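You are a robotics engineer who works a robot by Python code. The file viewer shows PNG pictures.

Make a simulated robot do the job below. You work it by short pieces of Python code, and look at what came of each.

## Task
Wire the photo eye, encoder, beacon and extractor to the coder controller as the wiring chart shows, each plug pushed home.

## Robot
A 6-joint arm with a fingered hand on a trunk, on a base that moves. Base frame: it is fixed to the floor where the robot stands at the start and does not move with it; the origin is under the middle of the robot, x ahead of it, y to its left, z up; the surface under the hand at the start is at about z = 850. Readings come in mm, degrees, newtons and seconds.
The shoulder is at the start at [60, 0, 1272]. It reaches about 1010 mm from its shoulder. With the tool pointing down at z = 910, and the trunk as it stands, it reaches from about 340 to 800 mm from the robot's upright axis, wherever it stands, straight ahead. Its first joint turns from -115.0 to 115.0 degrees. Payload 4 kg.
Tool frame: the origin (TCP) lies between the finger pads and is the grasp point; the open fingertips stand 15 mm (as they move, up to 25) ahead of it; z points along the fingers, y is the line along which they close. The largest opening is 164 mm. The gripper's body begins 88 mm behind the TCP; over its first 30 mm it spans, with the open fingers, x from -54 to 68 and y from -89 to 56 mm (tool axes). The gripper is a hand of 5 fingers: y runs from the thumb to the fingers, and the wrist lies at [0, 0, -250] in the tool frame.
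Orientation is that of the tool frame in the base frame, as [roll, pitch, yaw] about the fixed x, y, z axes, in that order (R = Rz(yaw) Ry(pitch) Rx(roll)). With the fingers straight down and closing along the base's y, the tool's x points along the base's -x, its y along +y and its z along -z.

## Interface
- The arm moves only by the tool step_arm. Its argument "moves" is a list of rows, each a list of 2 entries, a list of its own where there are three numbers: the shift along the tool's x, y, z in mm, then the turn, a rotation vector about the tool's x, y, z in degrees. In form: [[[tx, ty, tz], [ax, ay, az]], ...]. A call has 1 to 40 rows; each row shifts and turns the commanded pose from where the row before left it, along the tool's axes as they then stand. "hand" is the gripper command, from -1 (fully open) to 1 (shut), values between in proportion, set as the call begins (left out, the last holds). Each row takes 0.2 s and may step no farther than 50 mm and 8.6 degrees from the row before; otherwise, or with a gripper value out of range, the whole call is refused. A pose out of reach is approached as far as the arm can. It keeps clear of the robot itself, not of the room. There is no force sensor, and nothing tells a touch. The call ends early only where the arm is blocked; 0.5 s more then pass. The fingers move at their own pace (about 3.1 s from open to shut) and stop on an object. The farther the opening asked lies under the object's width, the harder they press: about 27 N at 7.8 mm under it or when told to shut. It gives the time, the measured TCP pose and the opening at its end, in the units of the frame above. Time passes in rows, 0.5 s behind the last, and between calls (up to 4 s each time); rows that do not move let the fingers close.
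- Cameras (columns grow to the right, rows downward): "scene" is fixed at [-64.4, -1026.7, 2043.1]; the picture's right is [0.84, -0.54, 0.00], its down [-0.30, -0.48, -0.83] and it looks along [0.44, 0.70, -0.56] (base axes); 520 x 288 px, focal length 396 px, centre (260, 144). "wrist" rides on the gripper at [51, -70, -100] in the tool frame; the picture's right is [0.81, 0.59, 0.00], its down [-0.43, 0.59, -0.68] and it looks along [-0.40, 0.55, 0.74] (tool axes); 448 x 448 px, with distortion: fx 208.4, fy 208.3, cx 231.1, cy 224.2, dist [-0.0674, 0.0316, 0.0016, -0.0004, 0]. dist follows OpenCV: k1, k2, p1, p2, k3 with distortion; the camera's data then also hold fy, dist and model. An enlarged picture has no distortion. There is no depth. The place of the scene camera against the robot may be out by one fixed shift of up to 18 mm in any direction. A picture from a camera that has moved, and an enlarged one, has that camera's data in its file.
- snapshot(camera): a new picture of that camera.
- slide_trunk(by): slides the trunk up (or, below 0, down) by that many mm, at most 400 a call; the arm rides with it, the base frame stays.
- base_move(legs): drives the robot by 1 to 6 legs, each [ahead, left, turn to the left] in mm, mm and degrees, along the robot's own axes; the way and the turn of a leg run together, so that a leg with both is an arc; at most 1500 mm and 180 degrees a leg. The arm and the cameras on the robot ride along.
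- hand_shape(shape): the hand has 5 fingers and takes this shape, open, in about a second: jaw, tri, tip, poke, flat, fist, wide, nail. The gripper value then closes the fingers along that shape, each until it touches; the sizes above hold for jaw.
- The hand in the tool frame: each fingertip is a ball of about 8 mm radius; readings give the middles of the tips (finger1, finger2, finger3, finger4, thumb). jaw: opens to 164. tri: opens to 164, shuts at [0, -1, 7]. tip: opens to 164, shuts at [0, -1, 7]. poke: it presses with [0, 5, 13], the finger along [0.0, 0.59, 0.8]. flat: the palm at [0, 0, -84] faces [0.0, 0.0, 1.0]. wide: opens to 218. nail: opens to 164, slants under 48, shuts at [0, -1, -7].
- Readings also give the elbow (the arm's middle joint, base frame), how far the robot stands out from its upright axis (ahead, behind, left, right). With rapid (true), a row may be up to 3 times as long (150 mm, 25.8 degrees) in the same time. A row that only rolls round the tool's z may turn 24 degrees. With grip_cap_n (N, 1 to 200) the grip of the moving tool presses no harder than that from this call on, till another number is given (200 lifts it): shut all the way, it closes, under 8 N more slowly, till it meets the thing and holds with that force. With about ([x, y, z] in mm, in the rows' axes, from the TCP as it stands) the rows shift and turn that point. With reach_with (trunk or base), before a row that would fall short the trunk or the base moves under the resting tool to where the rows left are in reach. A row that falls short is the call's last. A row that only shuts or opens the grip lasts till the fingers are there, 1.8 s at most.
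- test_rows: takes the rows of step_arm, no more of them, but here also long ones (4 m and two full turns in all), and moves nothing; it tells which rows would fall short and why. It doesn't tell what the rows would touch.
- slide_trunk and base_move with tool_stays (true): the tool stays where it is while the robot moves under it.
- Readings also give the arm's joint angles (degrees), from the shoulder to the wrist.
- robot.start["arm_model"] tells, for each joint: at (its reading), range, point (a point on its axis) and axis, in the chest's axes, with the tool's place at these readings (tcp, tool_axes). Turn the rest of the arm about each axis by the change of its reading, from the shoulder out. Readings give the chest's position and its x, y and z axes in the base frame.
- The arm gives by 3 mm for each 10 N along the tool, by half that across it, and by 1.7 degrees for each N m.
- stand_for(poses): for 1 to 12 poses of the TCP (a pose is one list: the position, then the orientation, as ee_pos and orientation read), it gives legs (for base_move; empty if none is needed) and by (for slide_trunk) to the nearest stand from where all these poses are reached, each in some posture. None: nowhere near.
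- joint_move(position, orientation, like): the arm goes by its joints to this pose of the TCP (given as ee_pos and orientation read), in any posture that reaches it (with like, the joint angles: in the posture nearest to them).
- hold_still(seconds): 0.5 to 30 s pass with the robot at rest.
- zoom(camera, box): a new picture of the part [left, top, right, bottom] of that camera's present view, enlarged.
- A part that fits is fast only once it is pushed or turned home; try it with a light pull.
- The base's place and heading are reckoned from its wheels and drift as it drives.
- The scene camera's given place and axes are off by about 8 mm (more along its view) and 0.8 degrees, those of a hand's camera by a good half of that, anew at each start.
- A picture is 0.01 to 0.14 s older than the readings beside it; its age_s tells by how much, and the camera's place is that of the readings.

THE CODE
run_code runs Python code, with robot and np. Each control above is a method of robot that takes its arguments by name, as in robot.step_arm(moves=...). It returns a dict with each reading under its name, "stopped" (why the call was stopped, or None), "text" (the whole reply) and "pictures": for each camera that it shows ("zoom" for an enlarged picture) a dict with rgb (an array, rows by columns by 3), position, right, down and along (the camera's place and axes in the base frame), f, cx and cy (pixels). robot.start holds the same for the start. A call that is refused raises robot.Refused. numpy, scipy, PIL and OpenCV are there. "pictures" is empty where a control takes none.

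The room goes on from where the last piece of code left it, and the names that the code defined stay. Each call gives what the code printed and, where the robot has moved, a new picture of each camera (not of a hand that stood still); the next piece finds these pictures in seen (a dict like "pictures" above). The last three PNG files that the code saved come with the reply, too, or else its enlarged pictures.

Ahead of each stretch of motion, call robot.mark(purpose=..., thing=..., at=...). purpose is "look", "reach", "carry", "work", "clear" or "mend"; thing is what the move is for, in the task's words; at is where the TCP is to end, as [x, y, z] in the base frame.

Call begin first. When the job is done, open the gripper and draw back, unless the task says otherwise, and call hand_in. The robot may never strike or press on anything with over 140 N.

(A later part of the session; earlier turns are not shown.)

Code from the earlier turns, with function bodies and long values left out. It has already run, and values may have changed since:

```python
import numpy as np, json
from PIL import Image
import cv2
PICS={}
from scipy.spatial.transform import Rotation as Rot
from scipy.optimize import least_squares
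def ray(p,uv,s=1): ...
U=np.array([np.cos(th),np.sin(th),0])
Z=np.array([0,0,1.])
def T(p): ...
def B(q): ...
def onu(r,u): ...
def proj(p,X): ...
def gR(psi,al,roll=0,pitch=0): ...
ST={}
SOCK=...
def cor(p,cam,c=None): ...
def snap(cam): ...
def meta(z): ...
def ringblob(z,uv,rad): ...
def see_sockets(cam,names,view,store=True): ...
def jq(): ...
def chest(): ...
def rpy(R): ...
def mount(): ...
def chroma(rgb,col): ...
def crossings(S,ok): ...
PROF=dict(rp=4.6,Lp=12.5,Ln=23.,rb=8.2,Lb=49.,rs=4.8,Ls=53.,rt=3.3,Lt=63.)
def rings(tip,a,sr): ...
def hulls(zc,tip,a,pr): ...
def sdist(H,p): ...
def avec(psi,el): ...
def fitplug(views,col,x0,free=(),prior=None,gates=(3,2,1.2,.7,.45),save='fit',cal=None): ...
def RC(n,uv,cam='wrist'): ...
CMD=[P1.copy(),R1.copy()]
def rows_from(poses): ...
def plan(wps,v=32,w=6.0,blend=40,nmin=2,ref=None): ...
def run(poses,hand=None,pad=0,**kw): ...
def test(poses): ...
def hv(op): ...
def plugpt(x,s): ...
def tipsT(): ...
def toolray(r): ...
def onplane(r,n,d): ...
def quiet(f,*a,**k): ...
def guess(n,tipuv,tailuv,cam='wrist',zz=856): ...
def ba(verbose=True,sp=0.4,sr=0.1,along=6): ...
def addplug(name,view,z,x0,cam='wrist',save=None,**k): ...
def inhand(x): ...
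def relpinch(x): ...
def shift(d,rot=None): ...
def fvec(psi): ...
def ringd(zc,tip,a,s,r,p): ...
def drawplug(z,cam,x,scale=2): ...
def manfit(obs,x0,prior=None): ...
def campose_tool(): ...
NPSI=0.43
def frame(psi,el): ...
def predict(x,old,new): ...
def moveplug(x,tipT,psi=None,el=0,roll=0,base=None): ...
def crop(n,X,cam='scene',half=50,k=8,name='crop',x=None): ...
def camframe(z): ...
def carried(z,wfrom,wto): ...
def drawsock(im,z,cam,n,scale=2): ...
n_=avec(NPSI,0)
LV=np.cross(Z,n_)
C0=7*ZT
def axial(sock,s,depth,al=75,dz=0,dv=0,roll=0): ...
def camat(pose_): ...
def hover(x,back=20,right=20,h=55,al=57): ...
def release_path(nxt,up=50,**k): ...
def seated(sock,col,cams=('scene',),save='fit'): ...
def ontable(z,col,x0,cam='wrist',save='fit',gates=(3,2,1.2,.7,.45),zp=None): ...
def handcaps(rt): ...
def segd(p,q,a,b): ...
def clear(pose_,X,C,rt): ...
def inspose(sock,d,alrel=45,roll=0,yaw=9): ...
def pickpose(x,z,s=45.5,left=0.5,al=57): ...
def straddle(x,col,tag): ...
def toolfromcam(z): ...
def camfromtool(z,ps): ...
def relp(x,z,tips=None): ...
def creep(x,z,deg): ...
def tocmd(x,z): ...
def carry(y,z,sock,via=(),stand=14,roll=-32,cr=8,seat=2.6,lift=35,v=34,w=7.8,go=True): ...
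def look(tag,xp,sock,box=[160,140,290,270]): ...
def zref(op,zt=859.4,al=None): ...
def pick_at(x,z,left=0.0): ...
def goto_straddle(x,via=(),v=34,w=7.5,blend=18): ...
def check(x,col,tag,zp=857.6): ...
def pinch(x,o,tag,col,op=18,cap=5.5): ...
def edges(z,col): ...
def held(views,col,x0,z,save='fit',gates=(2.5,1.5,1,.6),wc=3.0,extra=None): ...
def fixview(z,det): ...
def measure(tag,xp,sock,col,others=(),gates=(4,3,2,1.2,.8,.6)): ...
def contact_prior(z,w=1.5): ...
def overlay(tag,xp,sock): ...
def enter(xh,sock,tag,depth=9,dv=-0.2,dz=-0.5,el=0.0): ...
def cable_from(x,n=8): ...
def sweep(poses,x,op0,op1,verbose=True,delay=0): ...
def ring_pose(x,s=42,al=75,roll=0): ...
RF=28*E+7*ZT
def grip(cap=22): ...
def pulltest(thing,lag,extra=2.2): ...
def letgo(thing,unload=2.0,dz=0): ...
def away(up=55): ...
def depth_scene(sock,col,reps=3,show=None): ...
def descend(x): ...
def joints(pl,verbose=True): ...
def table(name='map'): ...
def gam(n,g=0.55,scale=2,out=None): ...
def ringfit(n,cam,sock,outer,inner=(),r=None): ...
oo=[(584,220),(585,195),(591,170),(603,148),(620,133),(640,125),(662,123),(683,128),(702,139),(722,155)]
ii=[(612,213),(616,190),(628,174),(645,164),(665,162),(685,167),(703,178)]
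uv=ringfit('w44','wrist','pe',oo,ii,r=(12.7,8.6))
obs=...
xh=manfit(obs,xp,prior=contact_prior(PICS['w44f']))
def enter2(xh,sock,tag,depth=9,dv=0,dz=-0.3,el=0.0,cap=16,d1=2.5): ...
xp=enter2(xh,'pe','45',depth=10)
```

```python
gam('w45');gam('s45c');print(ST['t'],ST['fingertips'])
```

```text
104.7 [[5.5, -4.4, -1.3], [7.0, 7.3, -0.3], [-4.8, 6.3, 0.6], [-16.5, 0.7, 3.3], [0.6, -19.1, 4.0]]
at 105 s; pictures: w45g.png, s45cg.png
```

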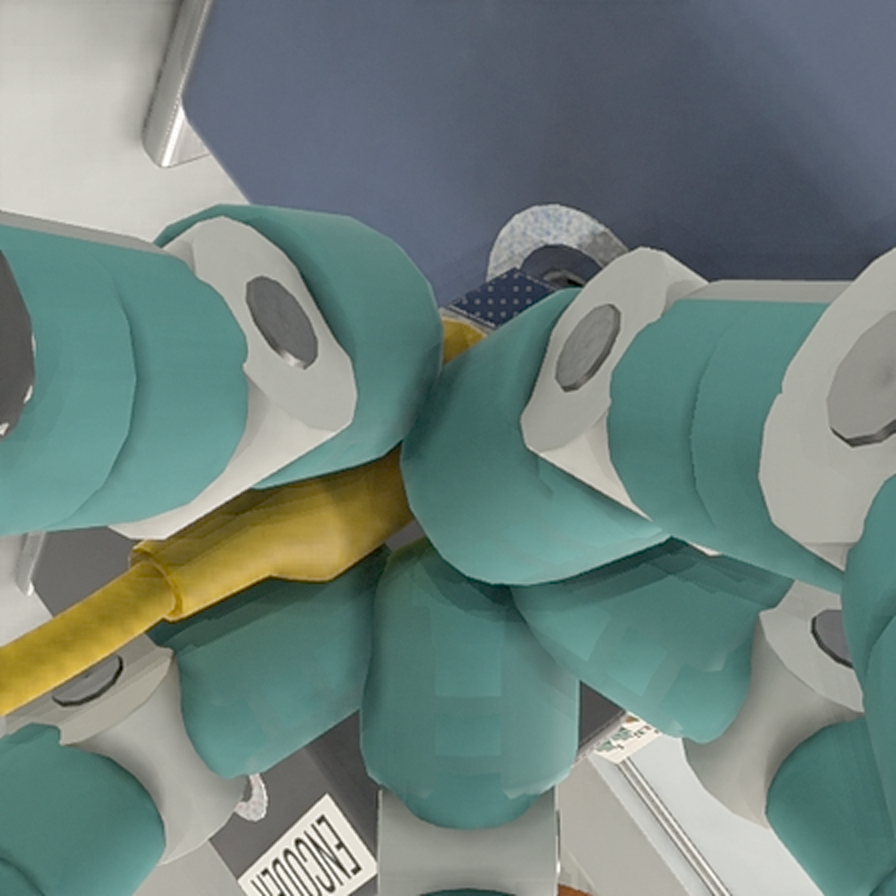

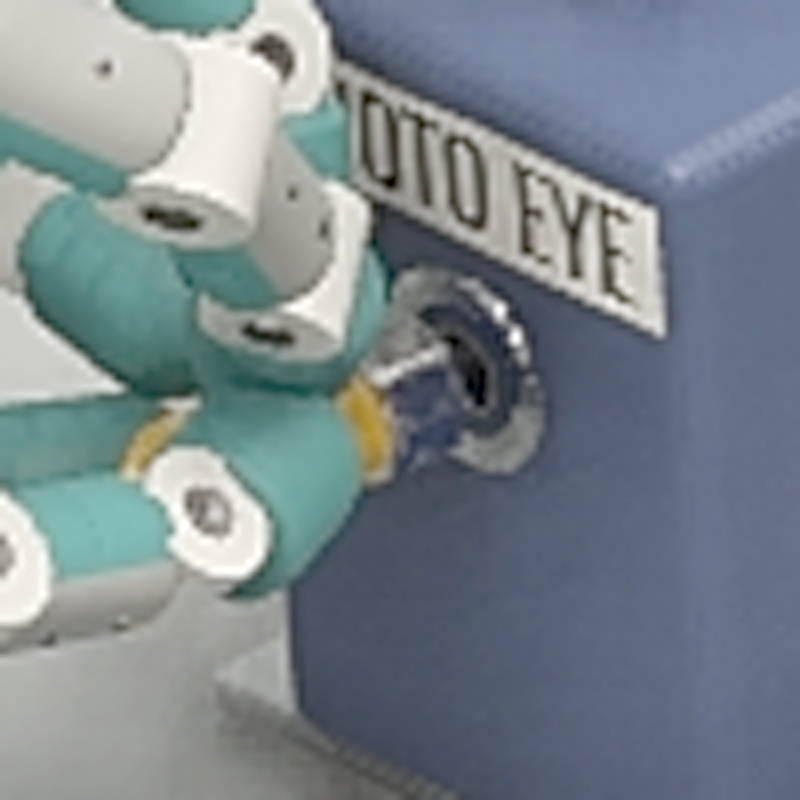

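```python
uv=ringfit('w45','wrist','pe',[(487,272),(492,245),(505,222),(525,209),(550,204),(575,209),(600,222),(622,243)],[(520,262),(535,248),(555,244),(578,250),(600,264)],r=(12.6,8.5))
PICS['w45f']=fixview(PICS['w45'],{'pe':(PICS['w45'],uv)})
def sockprior(sock,w=1.0):
    sk=T(SOCK[sock])
    def pr(x):
        a=T(avec(x[3],x[4]));p=x[:3]+a*(sk[0]-x[0])/a[0]
        return [(p[1]-sk[1])*w,(p[2]-sk[2])*w]
    return pr
obs=[('w45f','wrist',dict(body=[(412,520),(385,543),(355,566),(330,579),(443,320)],front=[(462,321),(480,335)],tail=[(268,576),(230,594),(190,615),(150,541)],rear=[(133,550),(150,553),(170,575),(182,600),(178,619)])),
     ('s45c','scene',dict(front=[(367,387),(385,415),(393,450),(387,478)],body=[(125,466),(140,435),(168,408),(375,485)]))]
x45=manfit(obs,xp,prior=sockprior('pe'));print(x45[:3]-T(SOCK['pe']));overlay('45',x45,'pe');relp(x45,PICS['w45f'])
```

```text
w45 ring off [3.02 0.09] r [12.57  8.52] rms 0.08
view fix [-0.5  -1.46  0.29] [-0.03  0.03 -0.21] res 0.6439995209275954
plug [858.96 413.91 919.88  -1.54  -4.63] rms 1.09 sd [0.2  0.38 0.33 0.54 0.36]
[ 6.27 -0.02 -0.31]
f1(39.9,13.1,11.7) f2(33.6,8.8,20.8) f3(39.1,-0.9,16.8) f4(45.1,-9.0,8.2) th(44.1,14.0,-4.1)
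at 105 s; pictures: ov.png
```

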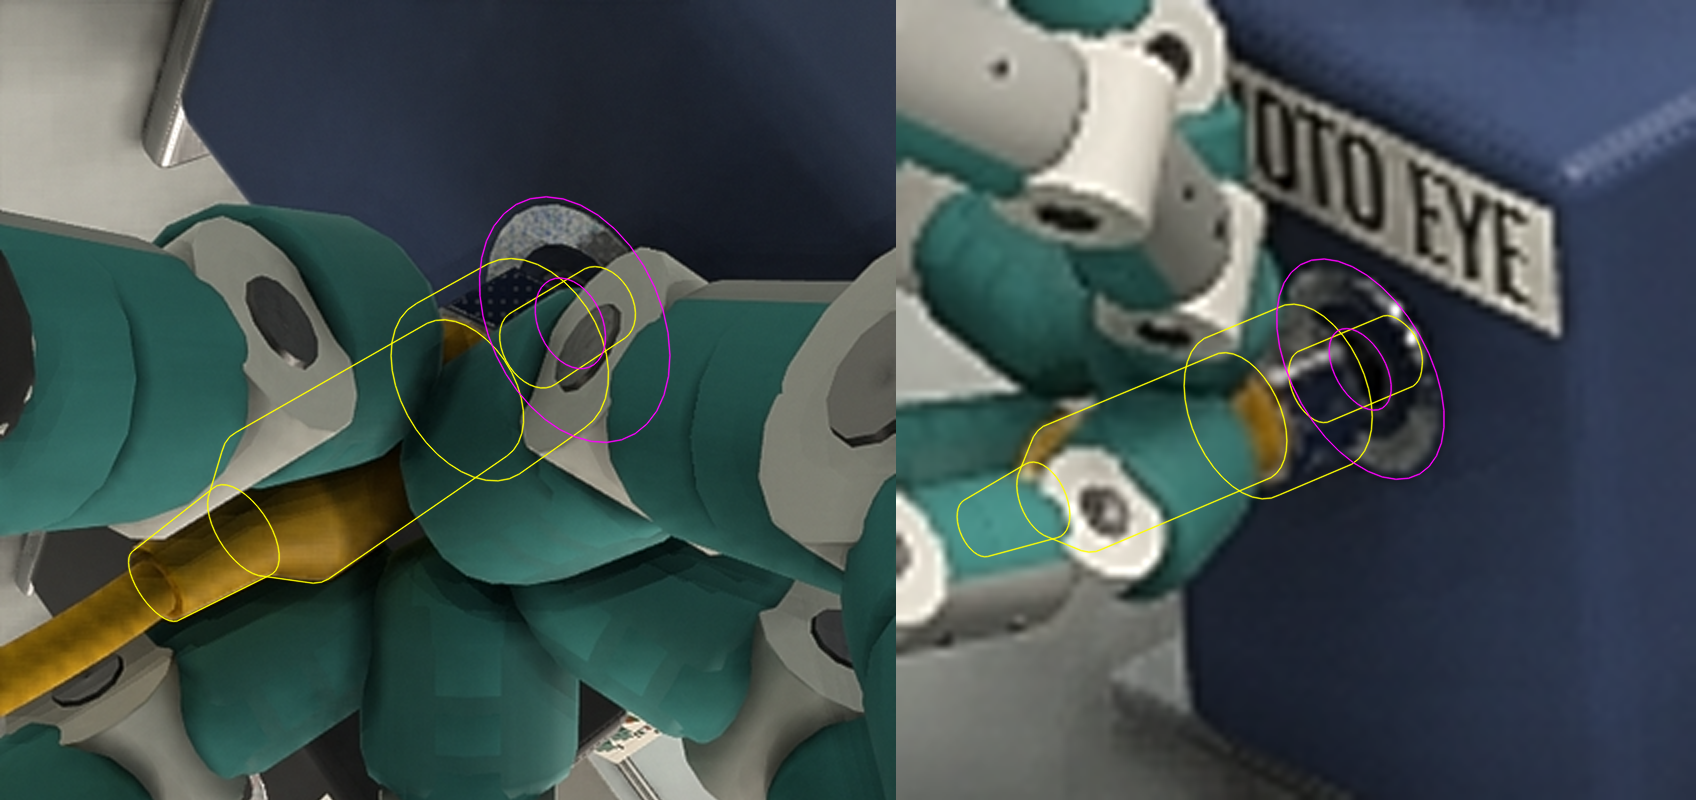

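```python
xc=tocmd(x45,PICS['w45f']);sk=T(SOCK['pe']);print(xc-np.r_[sk,0,0])
def gap_panel(ps,sock):
    rt=[np.hypot(*t[:2]) for t in ST['fingertips']]
    P,R=ps;caps=[(P+R@a,P+R@b,r_) for a,b,r_ in handcaps(rt)]
    return np.round([min(SOCK[sock]@U-max(a@U,b@U)-r_ for a,b,r_ in caps[3*i:3*i+3]) for i in range(5)],1)
pl=[moveplug(xc,sk+[d,0,0],psi=ps,el=e) for d,ps,e in((10,-0.5,-2),(12.5,.4,0),(15.5,.43,0),(18.5,.43,0))]
print(np.round(rows_from(pl),1));print(gap_panel(tuple(CMD),'pe'),gap_panel(pl[-1],'pe'));test(pl);joints(pl)
```

```text
[ 9.3   0.5   1.09 -1.14 -4.18]
[[[-1.2 -1.5  1.9]
  [-1.7  1.5  0.3]]

 [[ 0.2  0.   2.4]
  [-1.5  1.6  0.1]]

 [[ 1.4  1.2  2.3]
  [ 0.   0.  -0. ]]

 [[ 1.5  1.2  2.3]
  [ 0.   0.   0. ]]]
[12.6  5.2 14.7 25.7 23.8] [ 4.5 -0.7  6.6 16.6 14.7]
every row is in reach
fingertips at the last pose, as now bent (base frame): [[679.0, 644.0, 932.0], [686.0, 641.0, 941.0], [682.0, 631.0, 937.0], [679.0, 621.0, 929.0], [674.0, 643.0, 916.0]]
[[-62 -62 -62 -61]
 [ 85  84  85  86]
 [ 38  40  39  37]
 [114 110 111 111]
 [-55 -54 -54 -54]
 [-57 -54 -55 -56]
 [  0   0   0   0]]
at 105 s; pictures: scene, wrist
```

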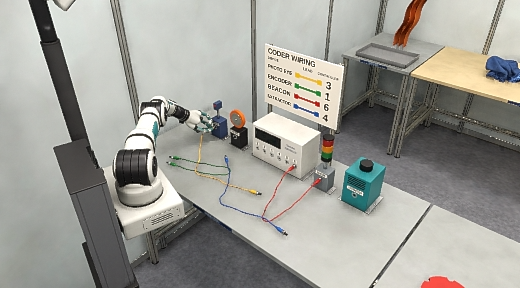

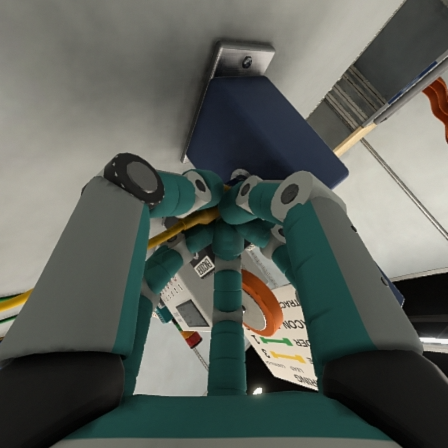

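```python
robot.mark(purpose='work',thing='yellow plug, push home in the photo eye',at=pl[-1][0].tolist())
old=tuple(c.copy() for c in CMD)
r=run(pl,grip_cap_n=20);print(r['fingertips'])
xp=np.r_[sk+[13,0,0],NPSI,0];look('46',xp,'pe');overlay('46',xp,'pe')
```

```text
t 106.0 stopped None err [-1.2   1.95  0.76] rot [-0.16  0.34 -0.19] open 27.3 q [-61.6, 85.2, 0.0, 37.3, 111.7, -54.3, -56.1]
[[3.1, -3.8, -1.8], [7.9, 6.6, 0.1], [-3.5, 4.6, -1.6], [-15.0, 2.2, 2.6], [-0.2, -15.9, 3.3]]
at 106 s; pictures: scene, wrist, s46.png, s46c.png, ov.png
```

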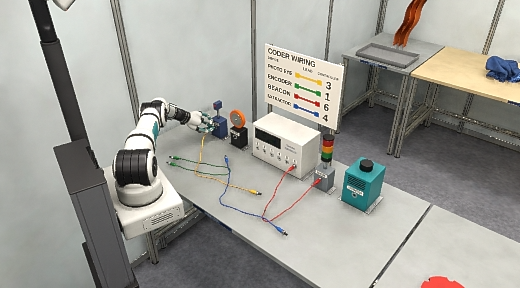

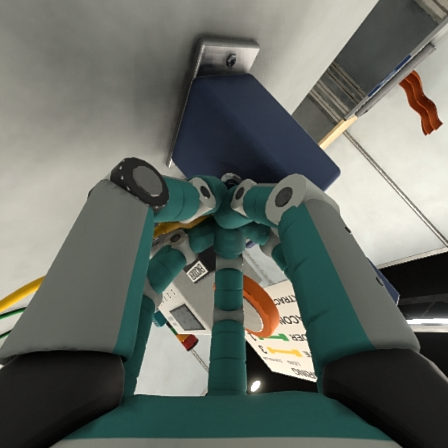

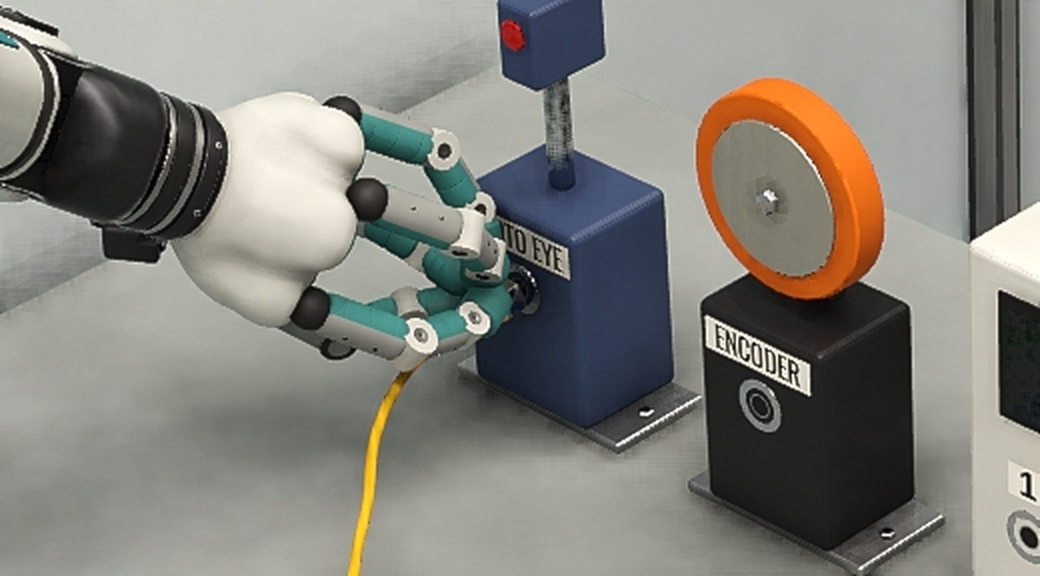

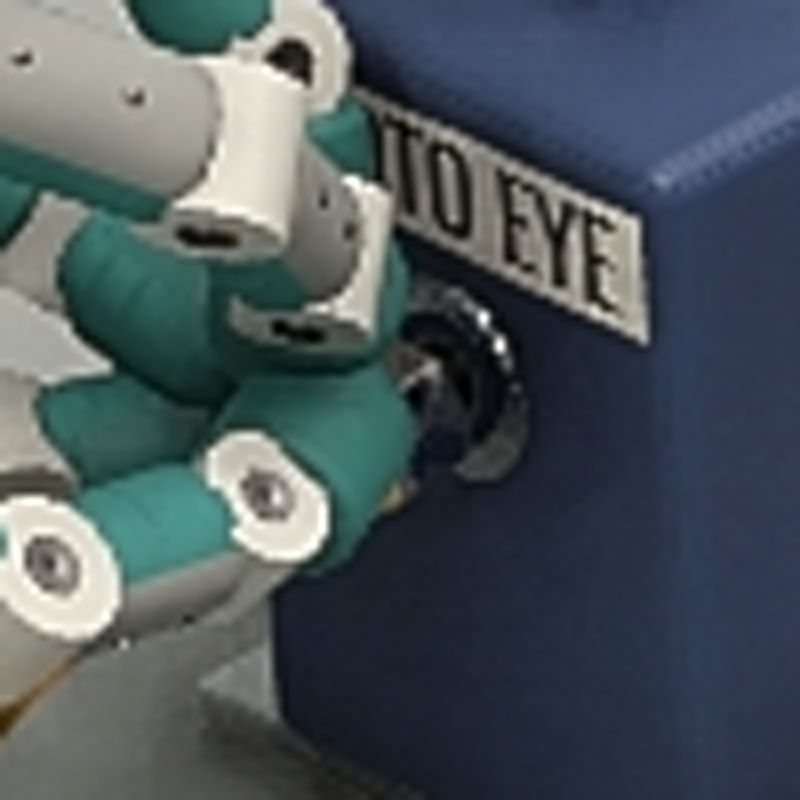

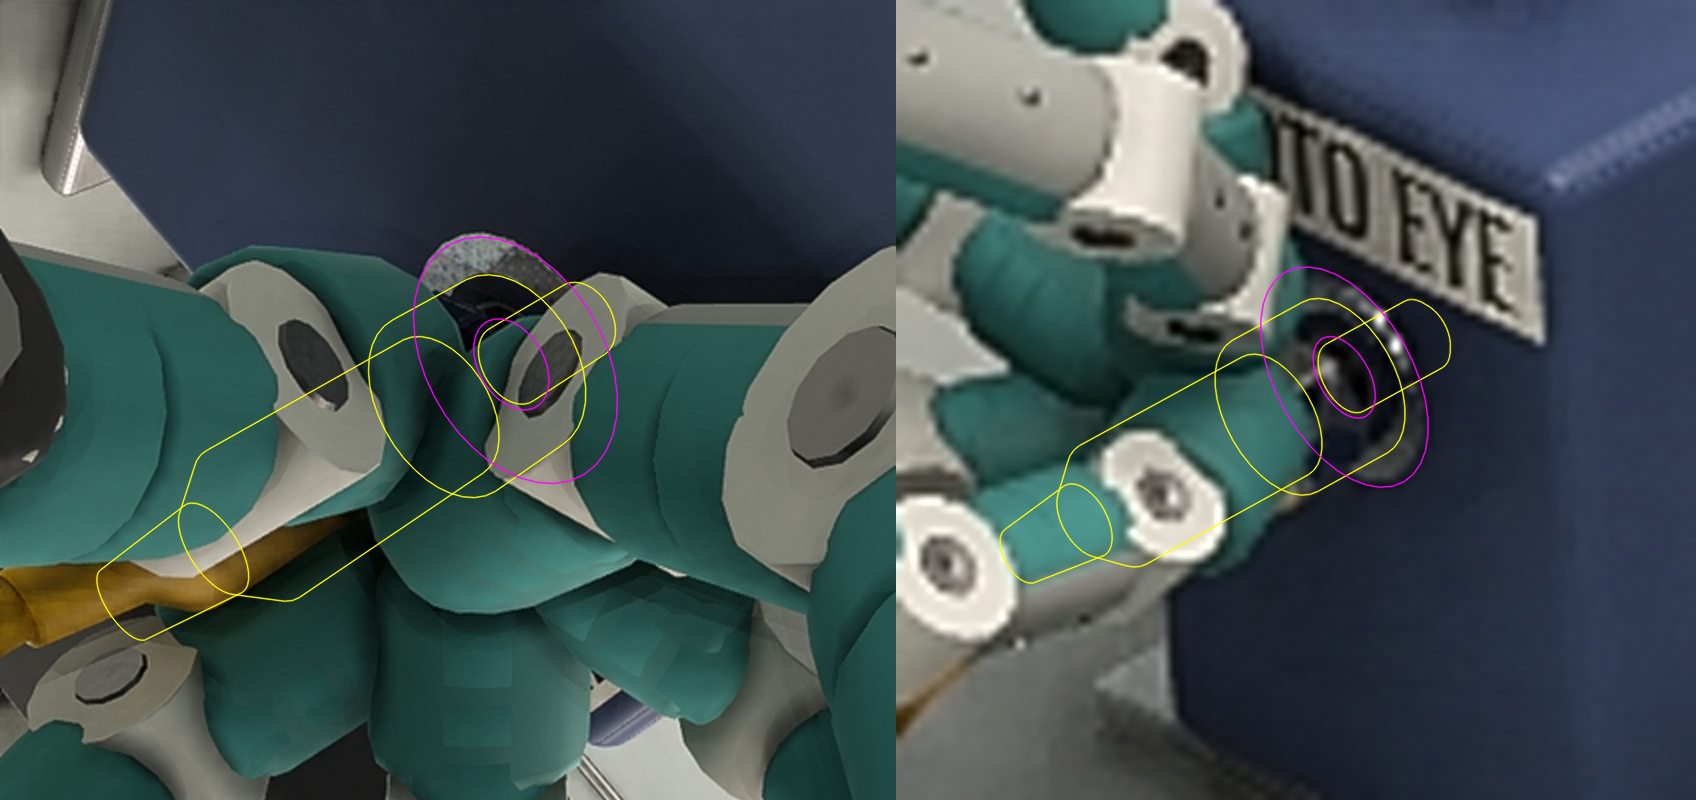

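```python
uv=ringfit('w46','wrist','pe',[(424,272),(435,252),(455,238),(480,232),(505,238),(530,253),(555,275),(570,295)],[(465,280),(490,278),(515,290),(535,310)],r=(12.6,8.5))
PICS['w46f']=fixview(PICS['w46'],{'pe':(PICS['w46'],uv)})
gam('w46')
obs=[('w46f','wrist',dict(body=[(335,532),(300,555),(260,581),(225,603)],tail=[(45,644),(90,625),(140,605),(10,570),(60,566)],rear=[(10,575),(28,605),(34,635)])),
     ('s46c','scene',dict(front=[(410,485)],body=[(400,503),(385,514)]))]
x46=manfit(obs,x45+[0,0,0,0,12],prior=sockprior('pe',2));print(x46[:3]-T(SOCK['pe']));overlay('46',x46,'pe');relp(x46,PICS['w46f'])
```

```text
w46 ring off [ 0.01 -1.25] r [12.69  8.33] rms 0.28
view fix [ 0.74 -0.74  0.66] [-0.06 -0.1  -0.01] res 0.37473661584492324
plug [861.22 415.78 920.79   8.55   4.84] rms 3.8 sd [0.17 0.81 0.47 1.68 0.7 ]
[8.52 1.85 0.6 ]
f1(30.4,14.3,15.1) f2(21.9,12.0,22.7) f3(31.0,5.0,20.3) f4(36.4,-4.2,13.9) th(34.0,15.8,2.1)
at 106 s; pictures: w46g.png, ov.png
```

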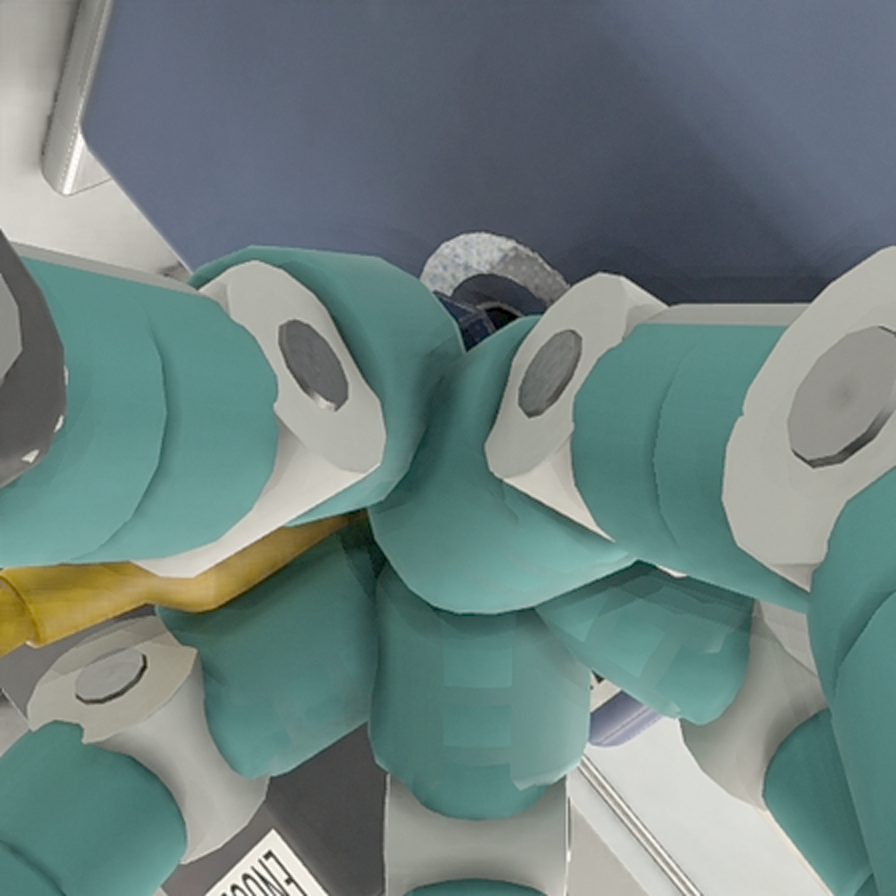

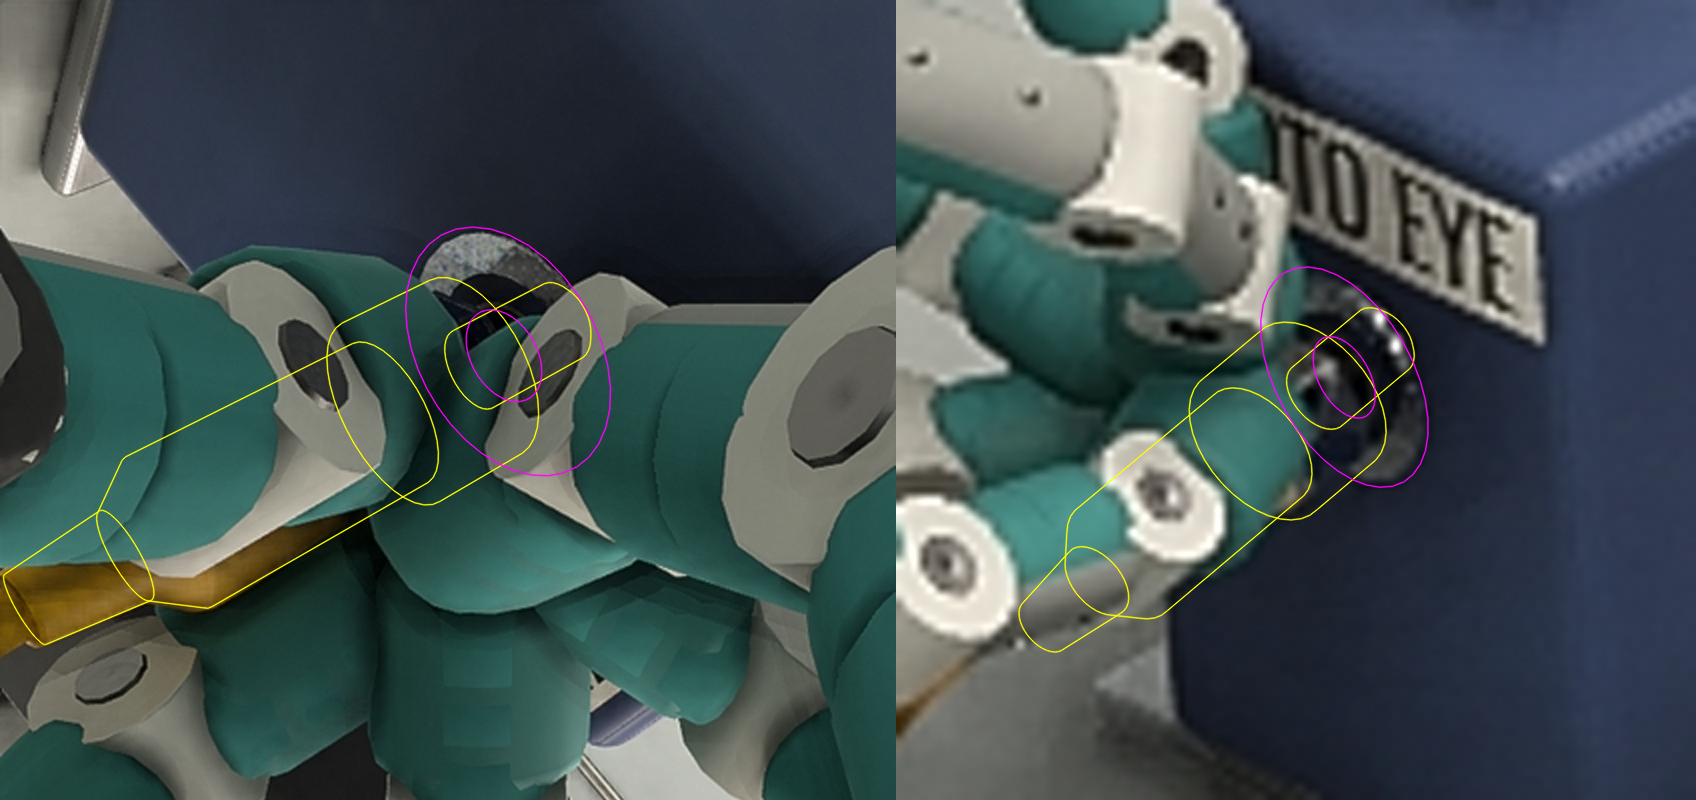

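```python
def regrip_plan(x,back=13,up=5,left=2,s=42,al=76,roll1=-6,roll=0,v=14,w=7.5):
    Rm=Rot.from_rotvec(np.radians(roll1)*avec(x[3],0)).as_matrix()@gR(x[3],62)
    w1=(plugpt(x,58)+8*Z+0.8*LV-Rm@RF,Rm)
    return plan([shift(-back*n_+up*Z+left*LV),w1,ring_pose(x,s,al,roll)],v=v,w=w,blend=5,ref=RF)
xg=np.r_[sk+[7.8,0.5,0.3],3.5,3.5]
pl=regrip_plan(xg,back=15,up=4,left=-2)
print(len(pl),RF,C0);sweep(pl,xg,27,55);test(pl);joints(pl);print(np.round([T(p[0]+p[1]@RF-CMD[0]-CMD[1]@RF) for p in pl],1).T)
```

```text
9 [-16.46 -22.65   7.  ] [0. 0. 7.]
[[-7 -5 -3  1  4  5  6  6  6  7  5  5  6  8 11 14 15 17]
 [ 3  3  4  5  6  7  8  9  9 10  9  9 11 14 17 20 20 20]
 [-2 -1  1  3  5  7  9 11 13 15 16 17 18 19 20 20 21 21]
 [46 45 45 44 45 47 50 53 55 57 52 48 41 34 28 23 21 18]]
every row is in reach
fingertips at the last pose, as now bent (base frame): [[660.0, 627.0, 919.0], [665.0, 627.0, 929.0], [665.0, 619.0, 922.0], [668.0, 611.0, 912.0], [660.0, 632.0, 906.0]]
[[-62 -62 -62 -61 -60 -59 -59 -59 -59]
 [ 85  83  77  73  70  72  75  78  79]
 [ 39  43  54  64  71  72  71  70  69]
 [110 109 101  88  73  63  56  52  51]
 [-54 -53 -48 -43 -40 -43 -48 -51 -53]
 [-55 -52 -42 -29 -15  -3   5   9  11]
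 [  0   0   0   0   0   0   0   0   0]]
[[ -4.  -11.7 -15.5 -16.1 -16.6 -14.1 -10.9  -8.7  -7.7]
 [ -0.6  -1.6  -2.2  -2.2  -2.3  -2.4  -2.5  -2.5  -2.5]
 [  1.1   3.2   7.4  12.   15.7   7.   -5.  -13.  -17. ]]
at 106 s; pictures: scene, wrist
```

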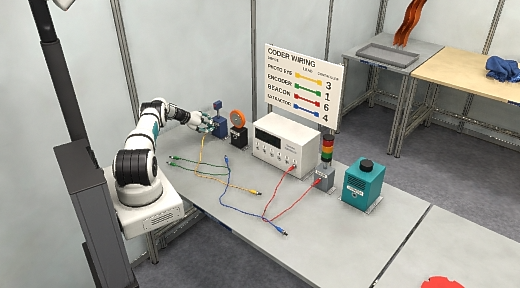

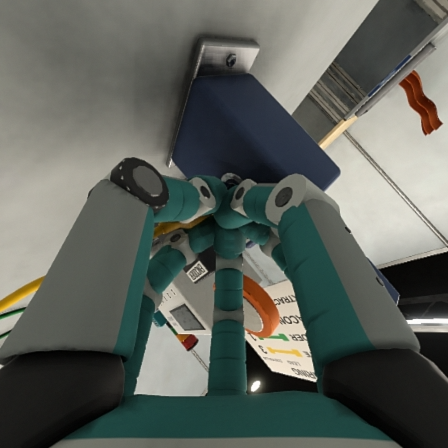

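```python
robot.mark(purpose='mend',thing='yellow plug in the photo eye, grip anew from behind',at=ring_pose(xg,42,76)[0].tolist())
r=run([shift(3.5*Z+2*LV-1*n_),shift(6*Z+1.5*LV-8*n_),shift(7*Z-16*n_)]);print(r['fingertips'])
Rm=Rot.from_rotvec(np.radians(-6)*avec(xg[3],0)).as_matrix()@gR(xg[3],62);w1=(plugpt(xg,58)+8*Z+0.8*LV-Rm@RF,Rm)
pl=plan([w1,ring_pose(xg,42,76)],v=14,w=7.5,blend=5,ref=RF);g=sweep(pl,xg,27,55)
if g[3:].min()>1:
    r=run(pl,hand=hv(55),grip_cap_n=200);print(r['fingertips'])
look('47',xg,'pe');overlay('47',xg,'pe')
```

```text
t 107.0 stopped None err [0.05 2.23 0.86] rot [-0.11  0.13 -0.03] open 23.3 q [-62.4, 80.7, 0.0, 45.2, 109.4, -53.6, -51.6]
[[4.0, -2.8, -1.0], [9.4, 8.4, 1.8], [-3.9, 7.3, 0.6], [-10.2, -4.6, 2.2], [-0.4, -15.1, 4.8]]
[[-3 -1  1  3  5  6  7  7  5  5  6  9 11 14 15 17]
 [ 2  3  4  5  7  9  9 10  9  9 11 14 17 20 20 20]
 [13 12 11 11 11 12 14 16 17 17 18 19 20 20 21 21]
 [54 53 53 52 53 55 56 57 52 47 40 33 28 23 21 18]]
t 109.0 stopped None err [1.11 0.65 0.18] rot [-0.19  0.11 -0.18] open 55.2 q [-59.7, 78.1, 0.0, 70.1, 51.0, -53.2, 11.2]
[[32.8, -10.6, 6.9], [20.9, 28.9, 6.6], [-21.3, 28.7, 6.2], [-34.3, -10.9, 5.6], [0.2, -35.6, 7.4]]
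at 111 s; pictures: scene, wrist, s47.png, s47c.png, ov.png
```

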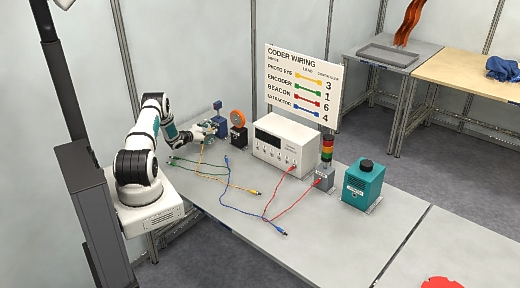

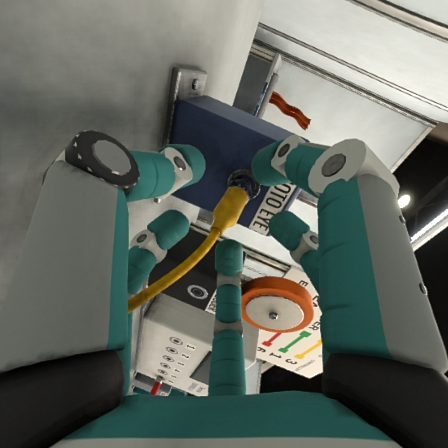

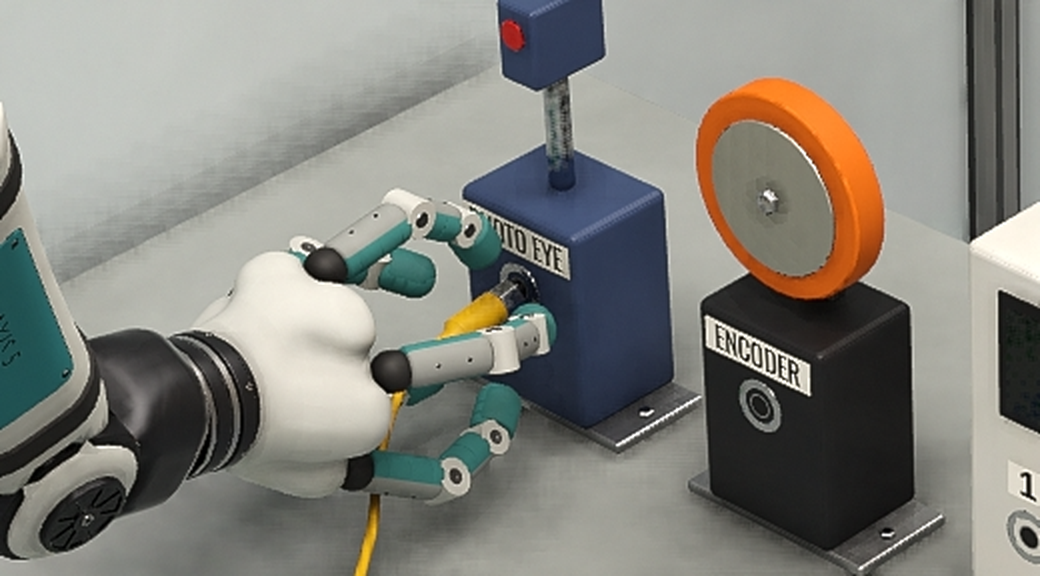

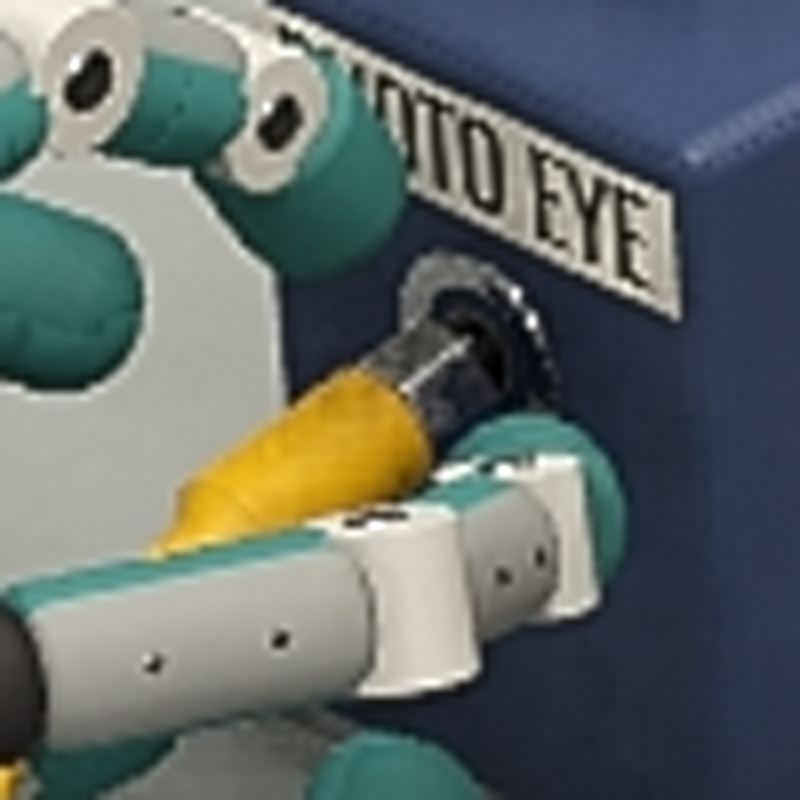

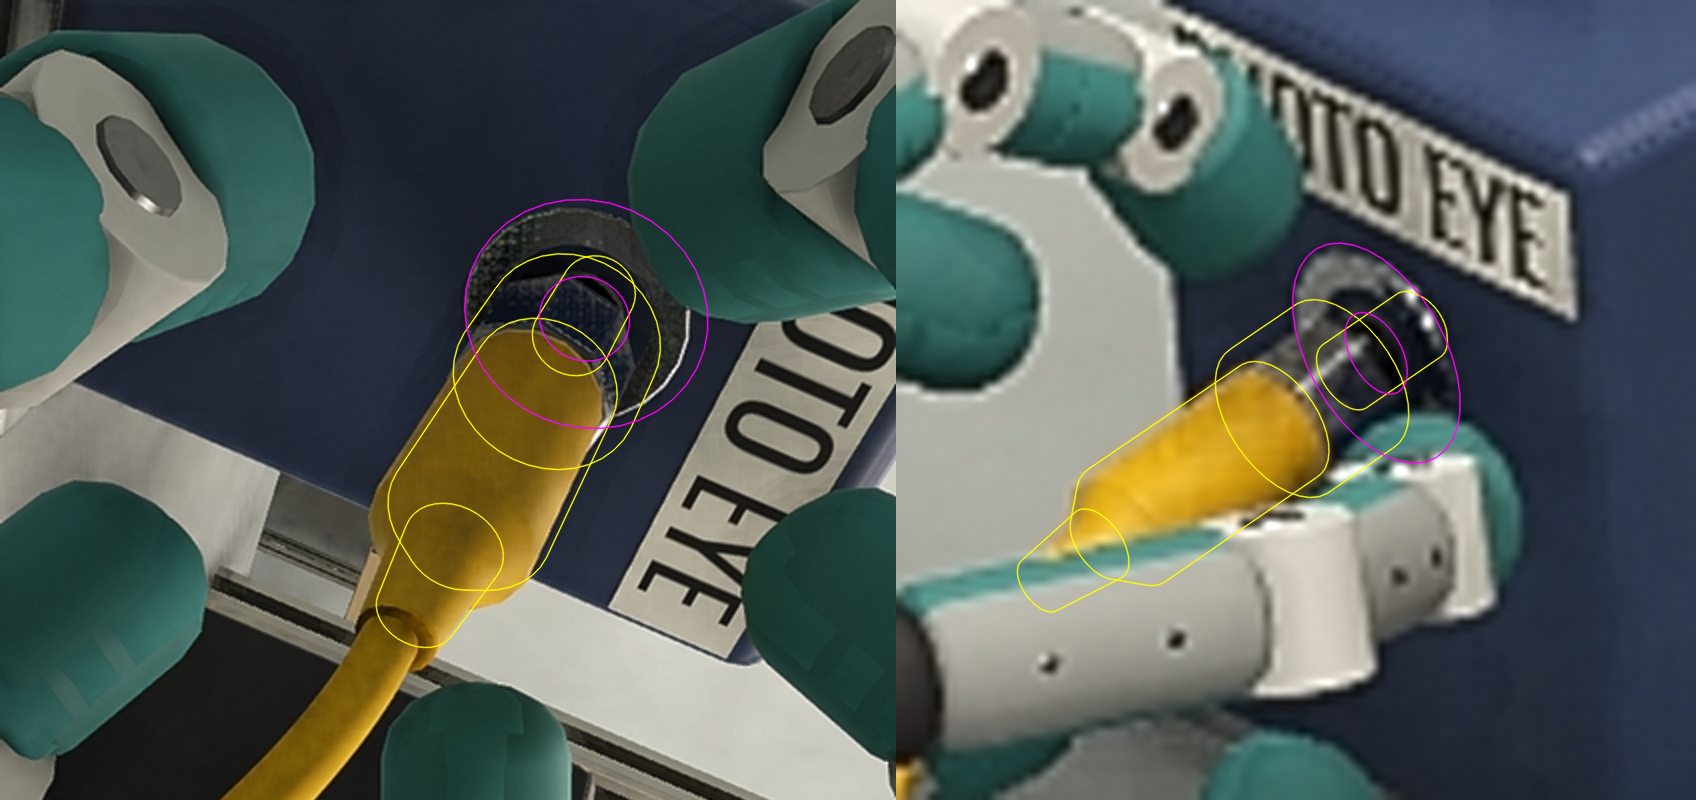

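```python
x47,_=fitplug([(PICS['w47'],'wrist'),(PICS['s47'],'scene')],'y',xg,prior=sockprior('pe',5),gates=(3,2,1.2,.8));print(x47[:3]-sk)
def gripush(x,sock,thing,tag,z=None,depth=18.5,cap=22):
    sk=T(SOCK[sock]);xc=tocmd(x,z) if z is not None else x.copy()
    c=CMD[0]+CMD[1]@C0;a=avec(xc[3],xc[4]);d=B(xc[:3])-c;d=d-a*(d@a);print('centre off',T(d).round(1))
    robot.mark(purpose='work',thing=thing+', push home',at=(CMD[0]+(depth-x[0]+sk[0])*n_).tolist())
    if np.linalg.norm(d)>1:
        r=run([shift(d),shift(d)],hand=1,grip_cap_n=cap);print(r['opening'])
        if r['opening']>22: grip(cap)
    else: grip(cap)
    dd=x[0]-sk[0];off=xc[:3]-x[:3];n=max(3,int(np.ceil((depth-dd)/3)))
    pl=[]
    for i in range(1,n+1):
        f=min(1,i/2);pl.append(moveplug(xc,np.r_[sk[0]+dd+(depth-dd)*i/n,x[1]*(1-f)+sk[1]*f,x[2]*(1-f)+sk[2]*f]+off,psi=(x[3]*(1-f)+NPSI*f)+xc[3]-x[3],el=x[4]*(1-f)+xc[4]-x[4]))
    r=run(pl);print(r['fingertips'])
    xp=np.r_[sk+[13,0,0],NPSI,0];look(tag,xp,sock);overlay(tag,xp,sock);return r
r=gripush(x47,'pe','yellow plug in the photo eye','48',z=PICS['w47'])
```

```text
plug [857.54 416.47 919.4    7.64   3.33] {} n [(642, 69), (58, 16)] med 1.62
[ 4.85  2.54 -0.78]
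centre off [-0.1  0.4  0.3]
113.1 15.5 [[14.9, -4.8, 6.7], [9.1, 11.8, 6.4], [-8.7, 11.7, 6.7], [-14.6, -5.1, 7.1], [-0.4, -17.3, 6.9]]
t 114.5 stopped None err [-4.79  1.26 -1.25] rot [-0.28  0.15  0.23] open 16.3 q [-61.1, 80.0, 0.0, 62.2, 66.0, -51.3, -0.3]
[[12.6, -4.8, 6.3], [6.9, 9.9, 4.8], [-7.0, 9.5, 6.5], [-13.6, -3.7, 6.5], [-0.2, -14.2, 4.9]]
at 114 s; pictures: scene, wrist, s48.png, s48c.png, ov.png
```

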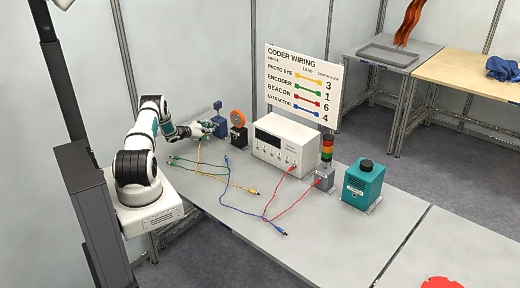

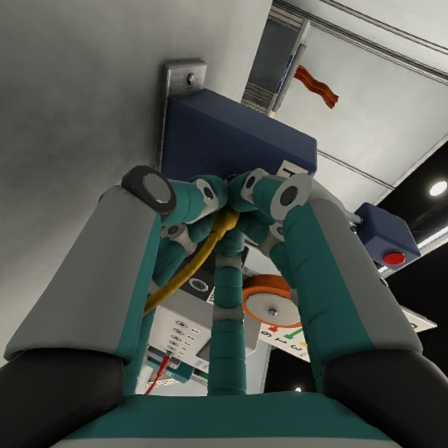

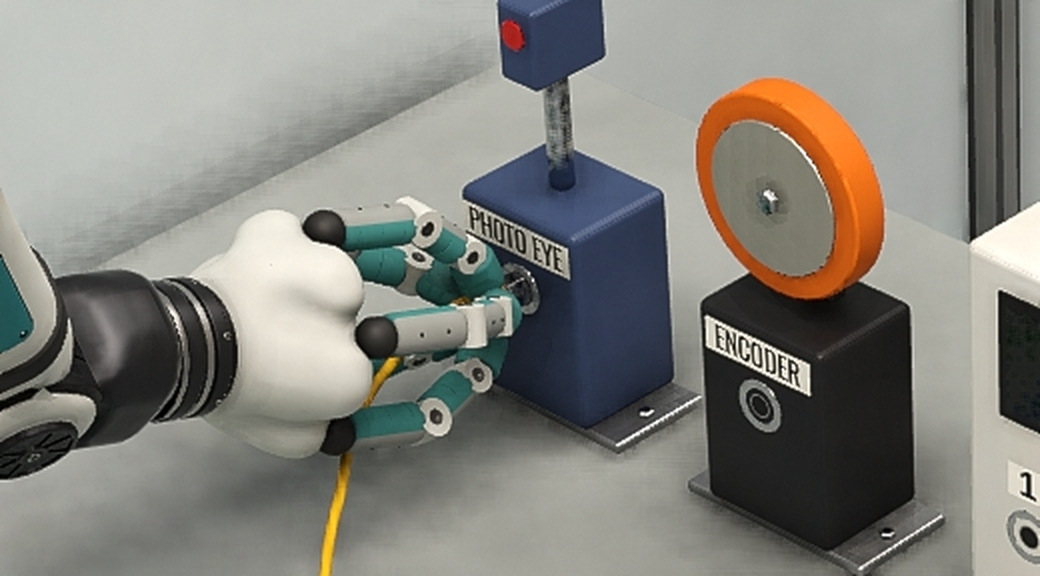

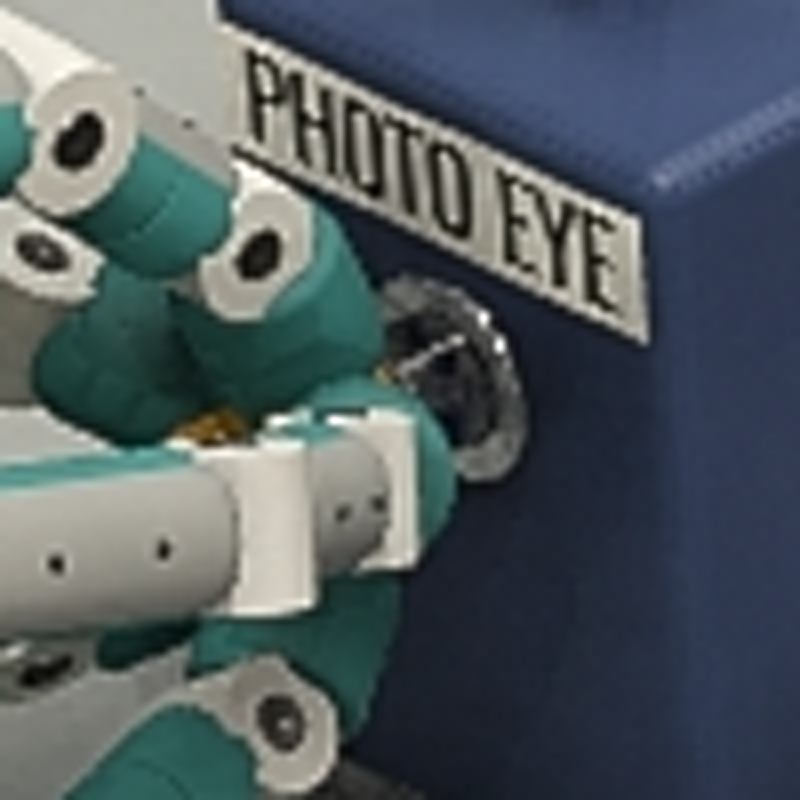

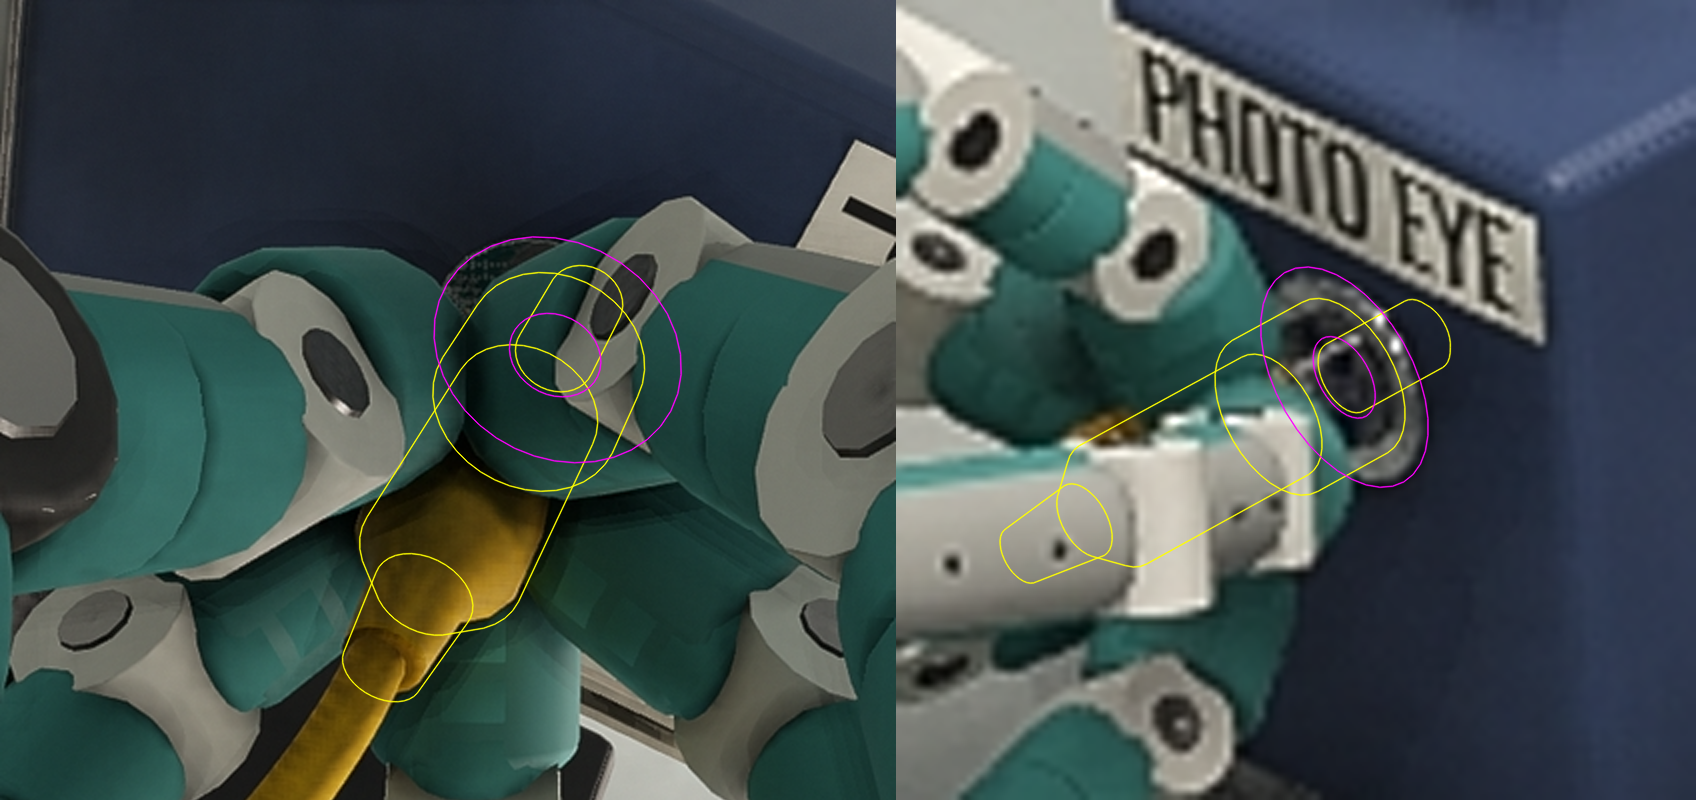

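```python
r=pulltest('yellow plug in the photo eye',5.8);print(r['fingertips'])
xp=np.r_[sk+[13,0,0],NPSI,0];look('49',xp,'pe');overlay('49',xp,'pe');table()
```

```text
t 115.2 stopped None err [2.28 0.97 0.25] rot [0.02 0.16 0.33] open 15.9 q [-61.2, 79.4, 0.0, 63.3, 65.5, -51.6, 0.6]
[[12.6, -4.8, 6.3], [6.9, 9.9, 4.8], [-7.0, 9.5, 6.5], [-13.6, -3.7, 6.5], [-0.2, -14.2, 4.9]]
at 115 s; pictures: scene, wrist, s49c.png, ov.png, map.png
```

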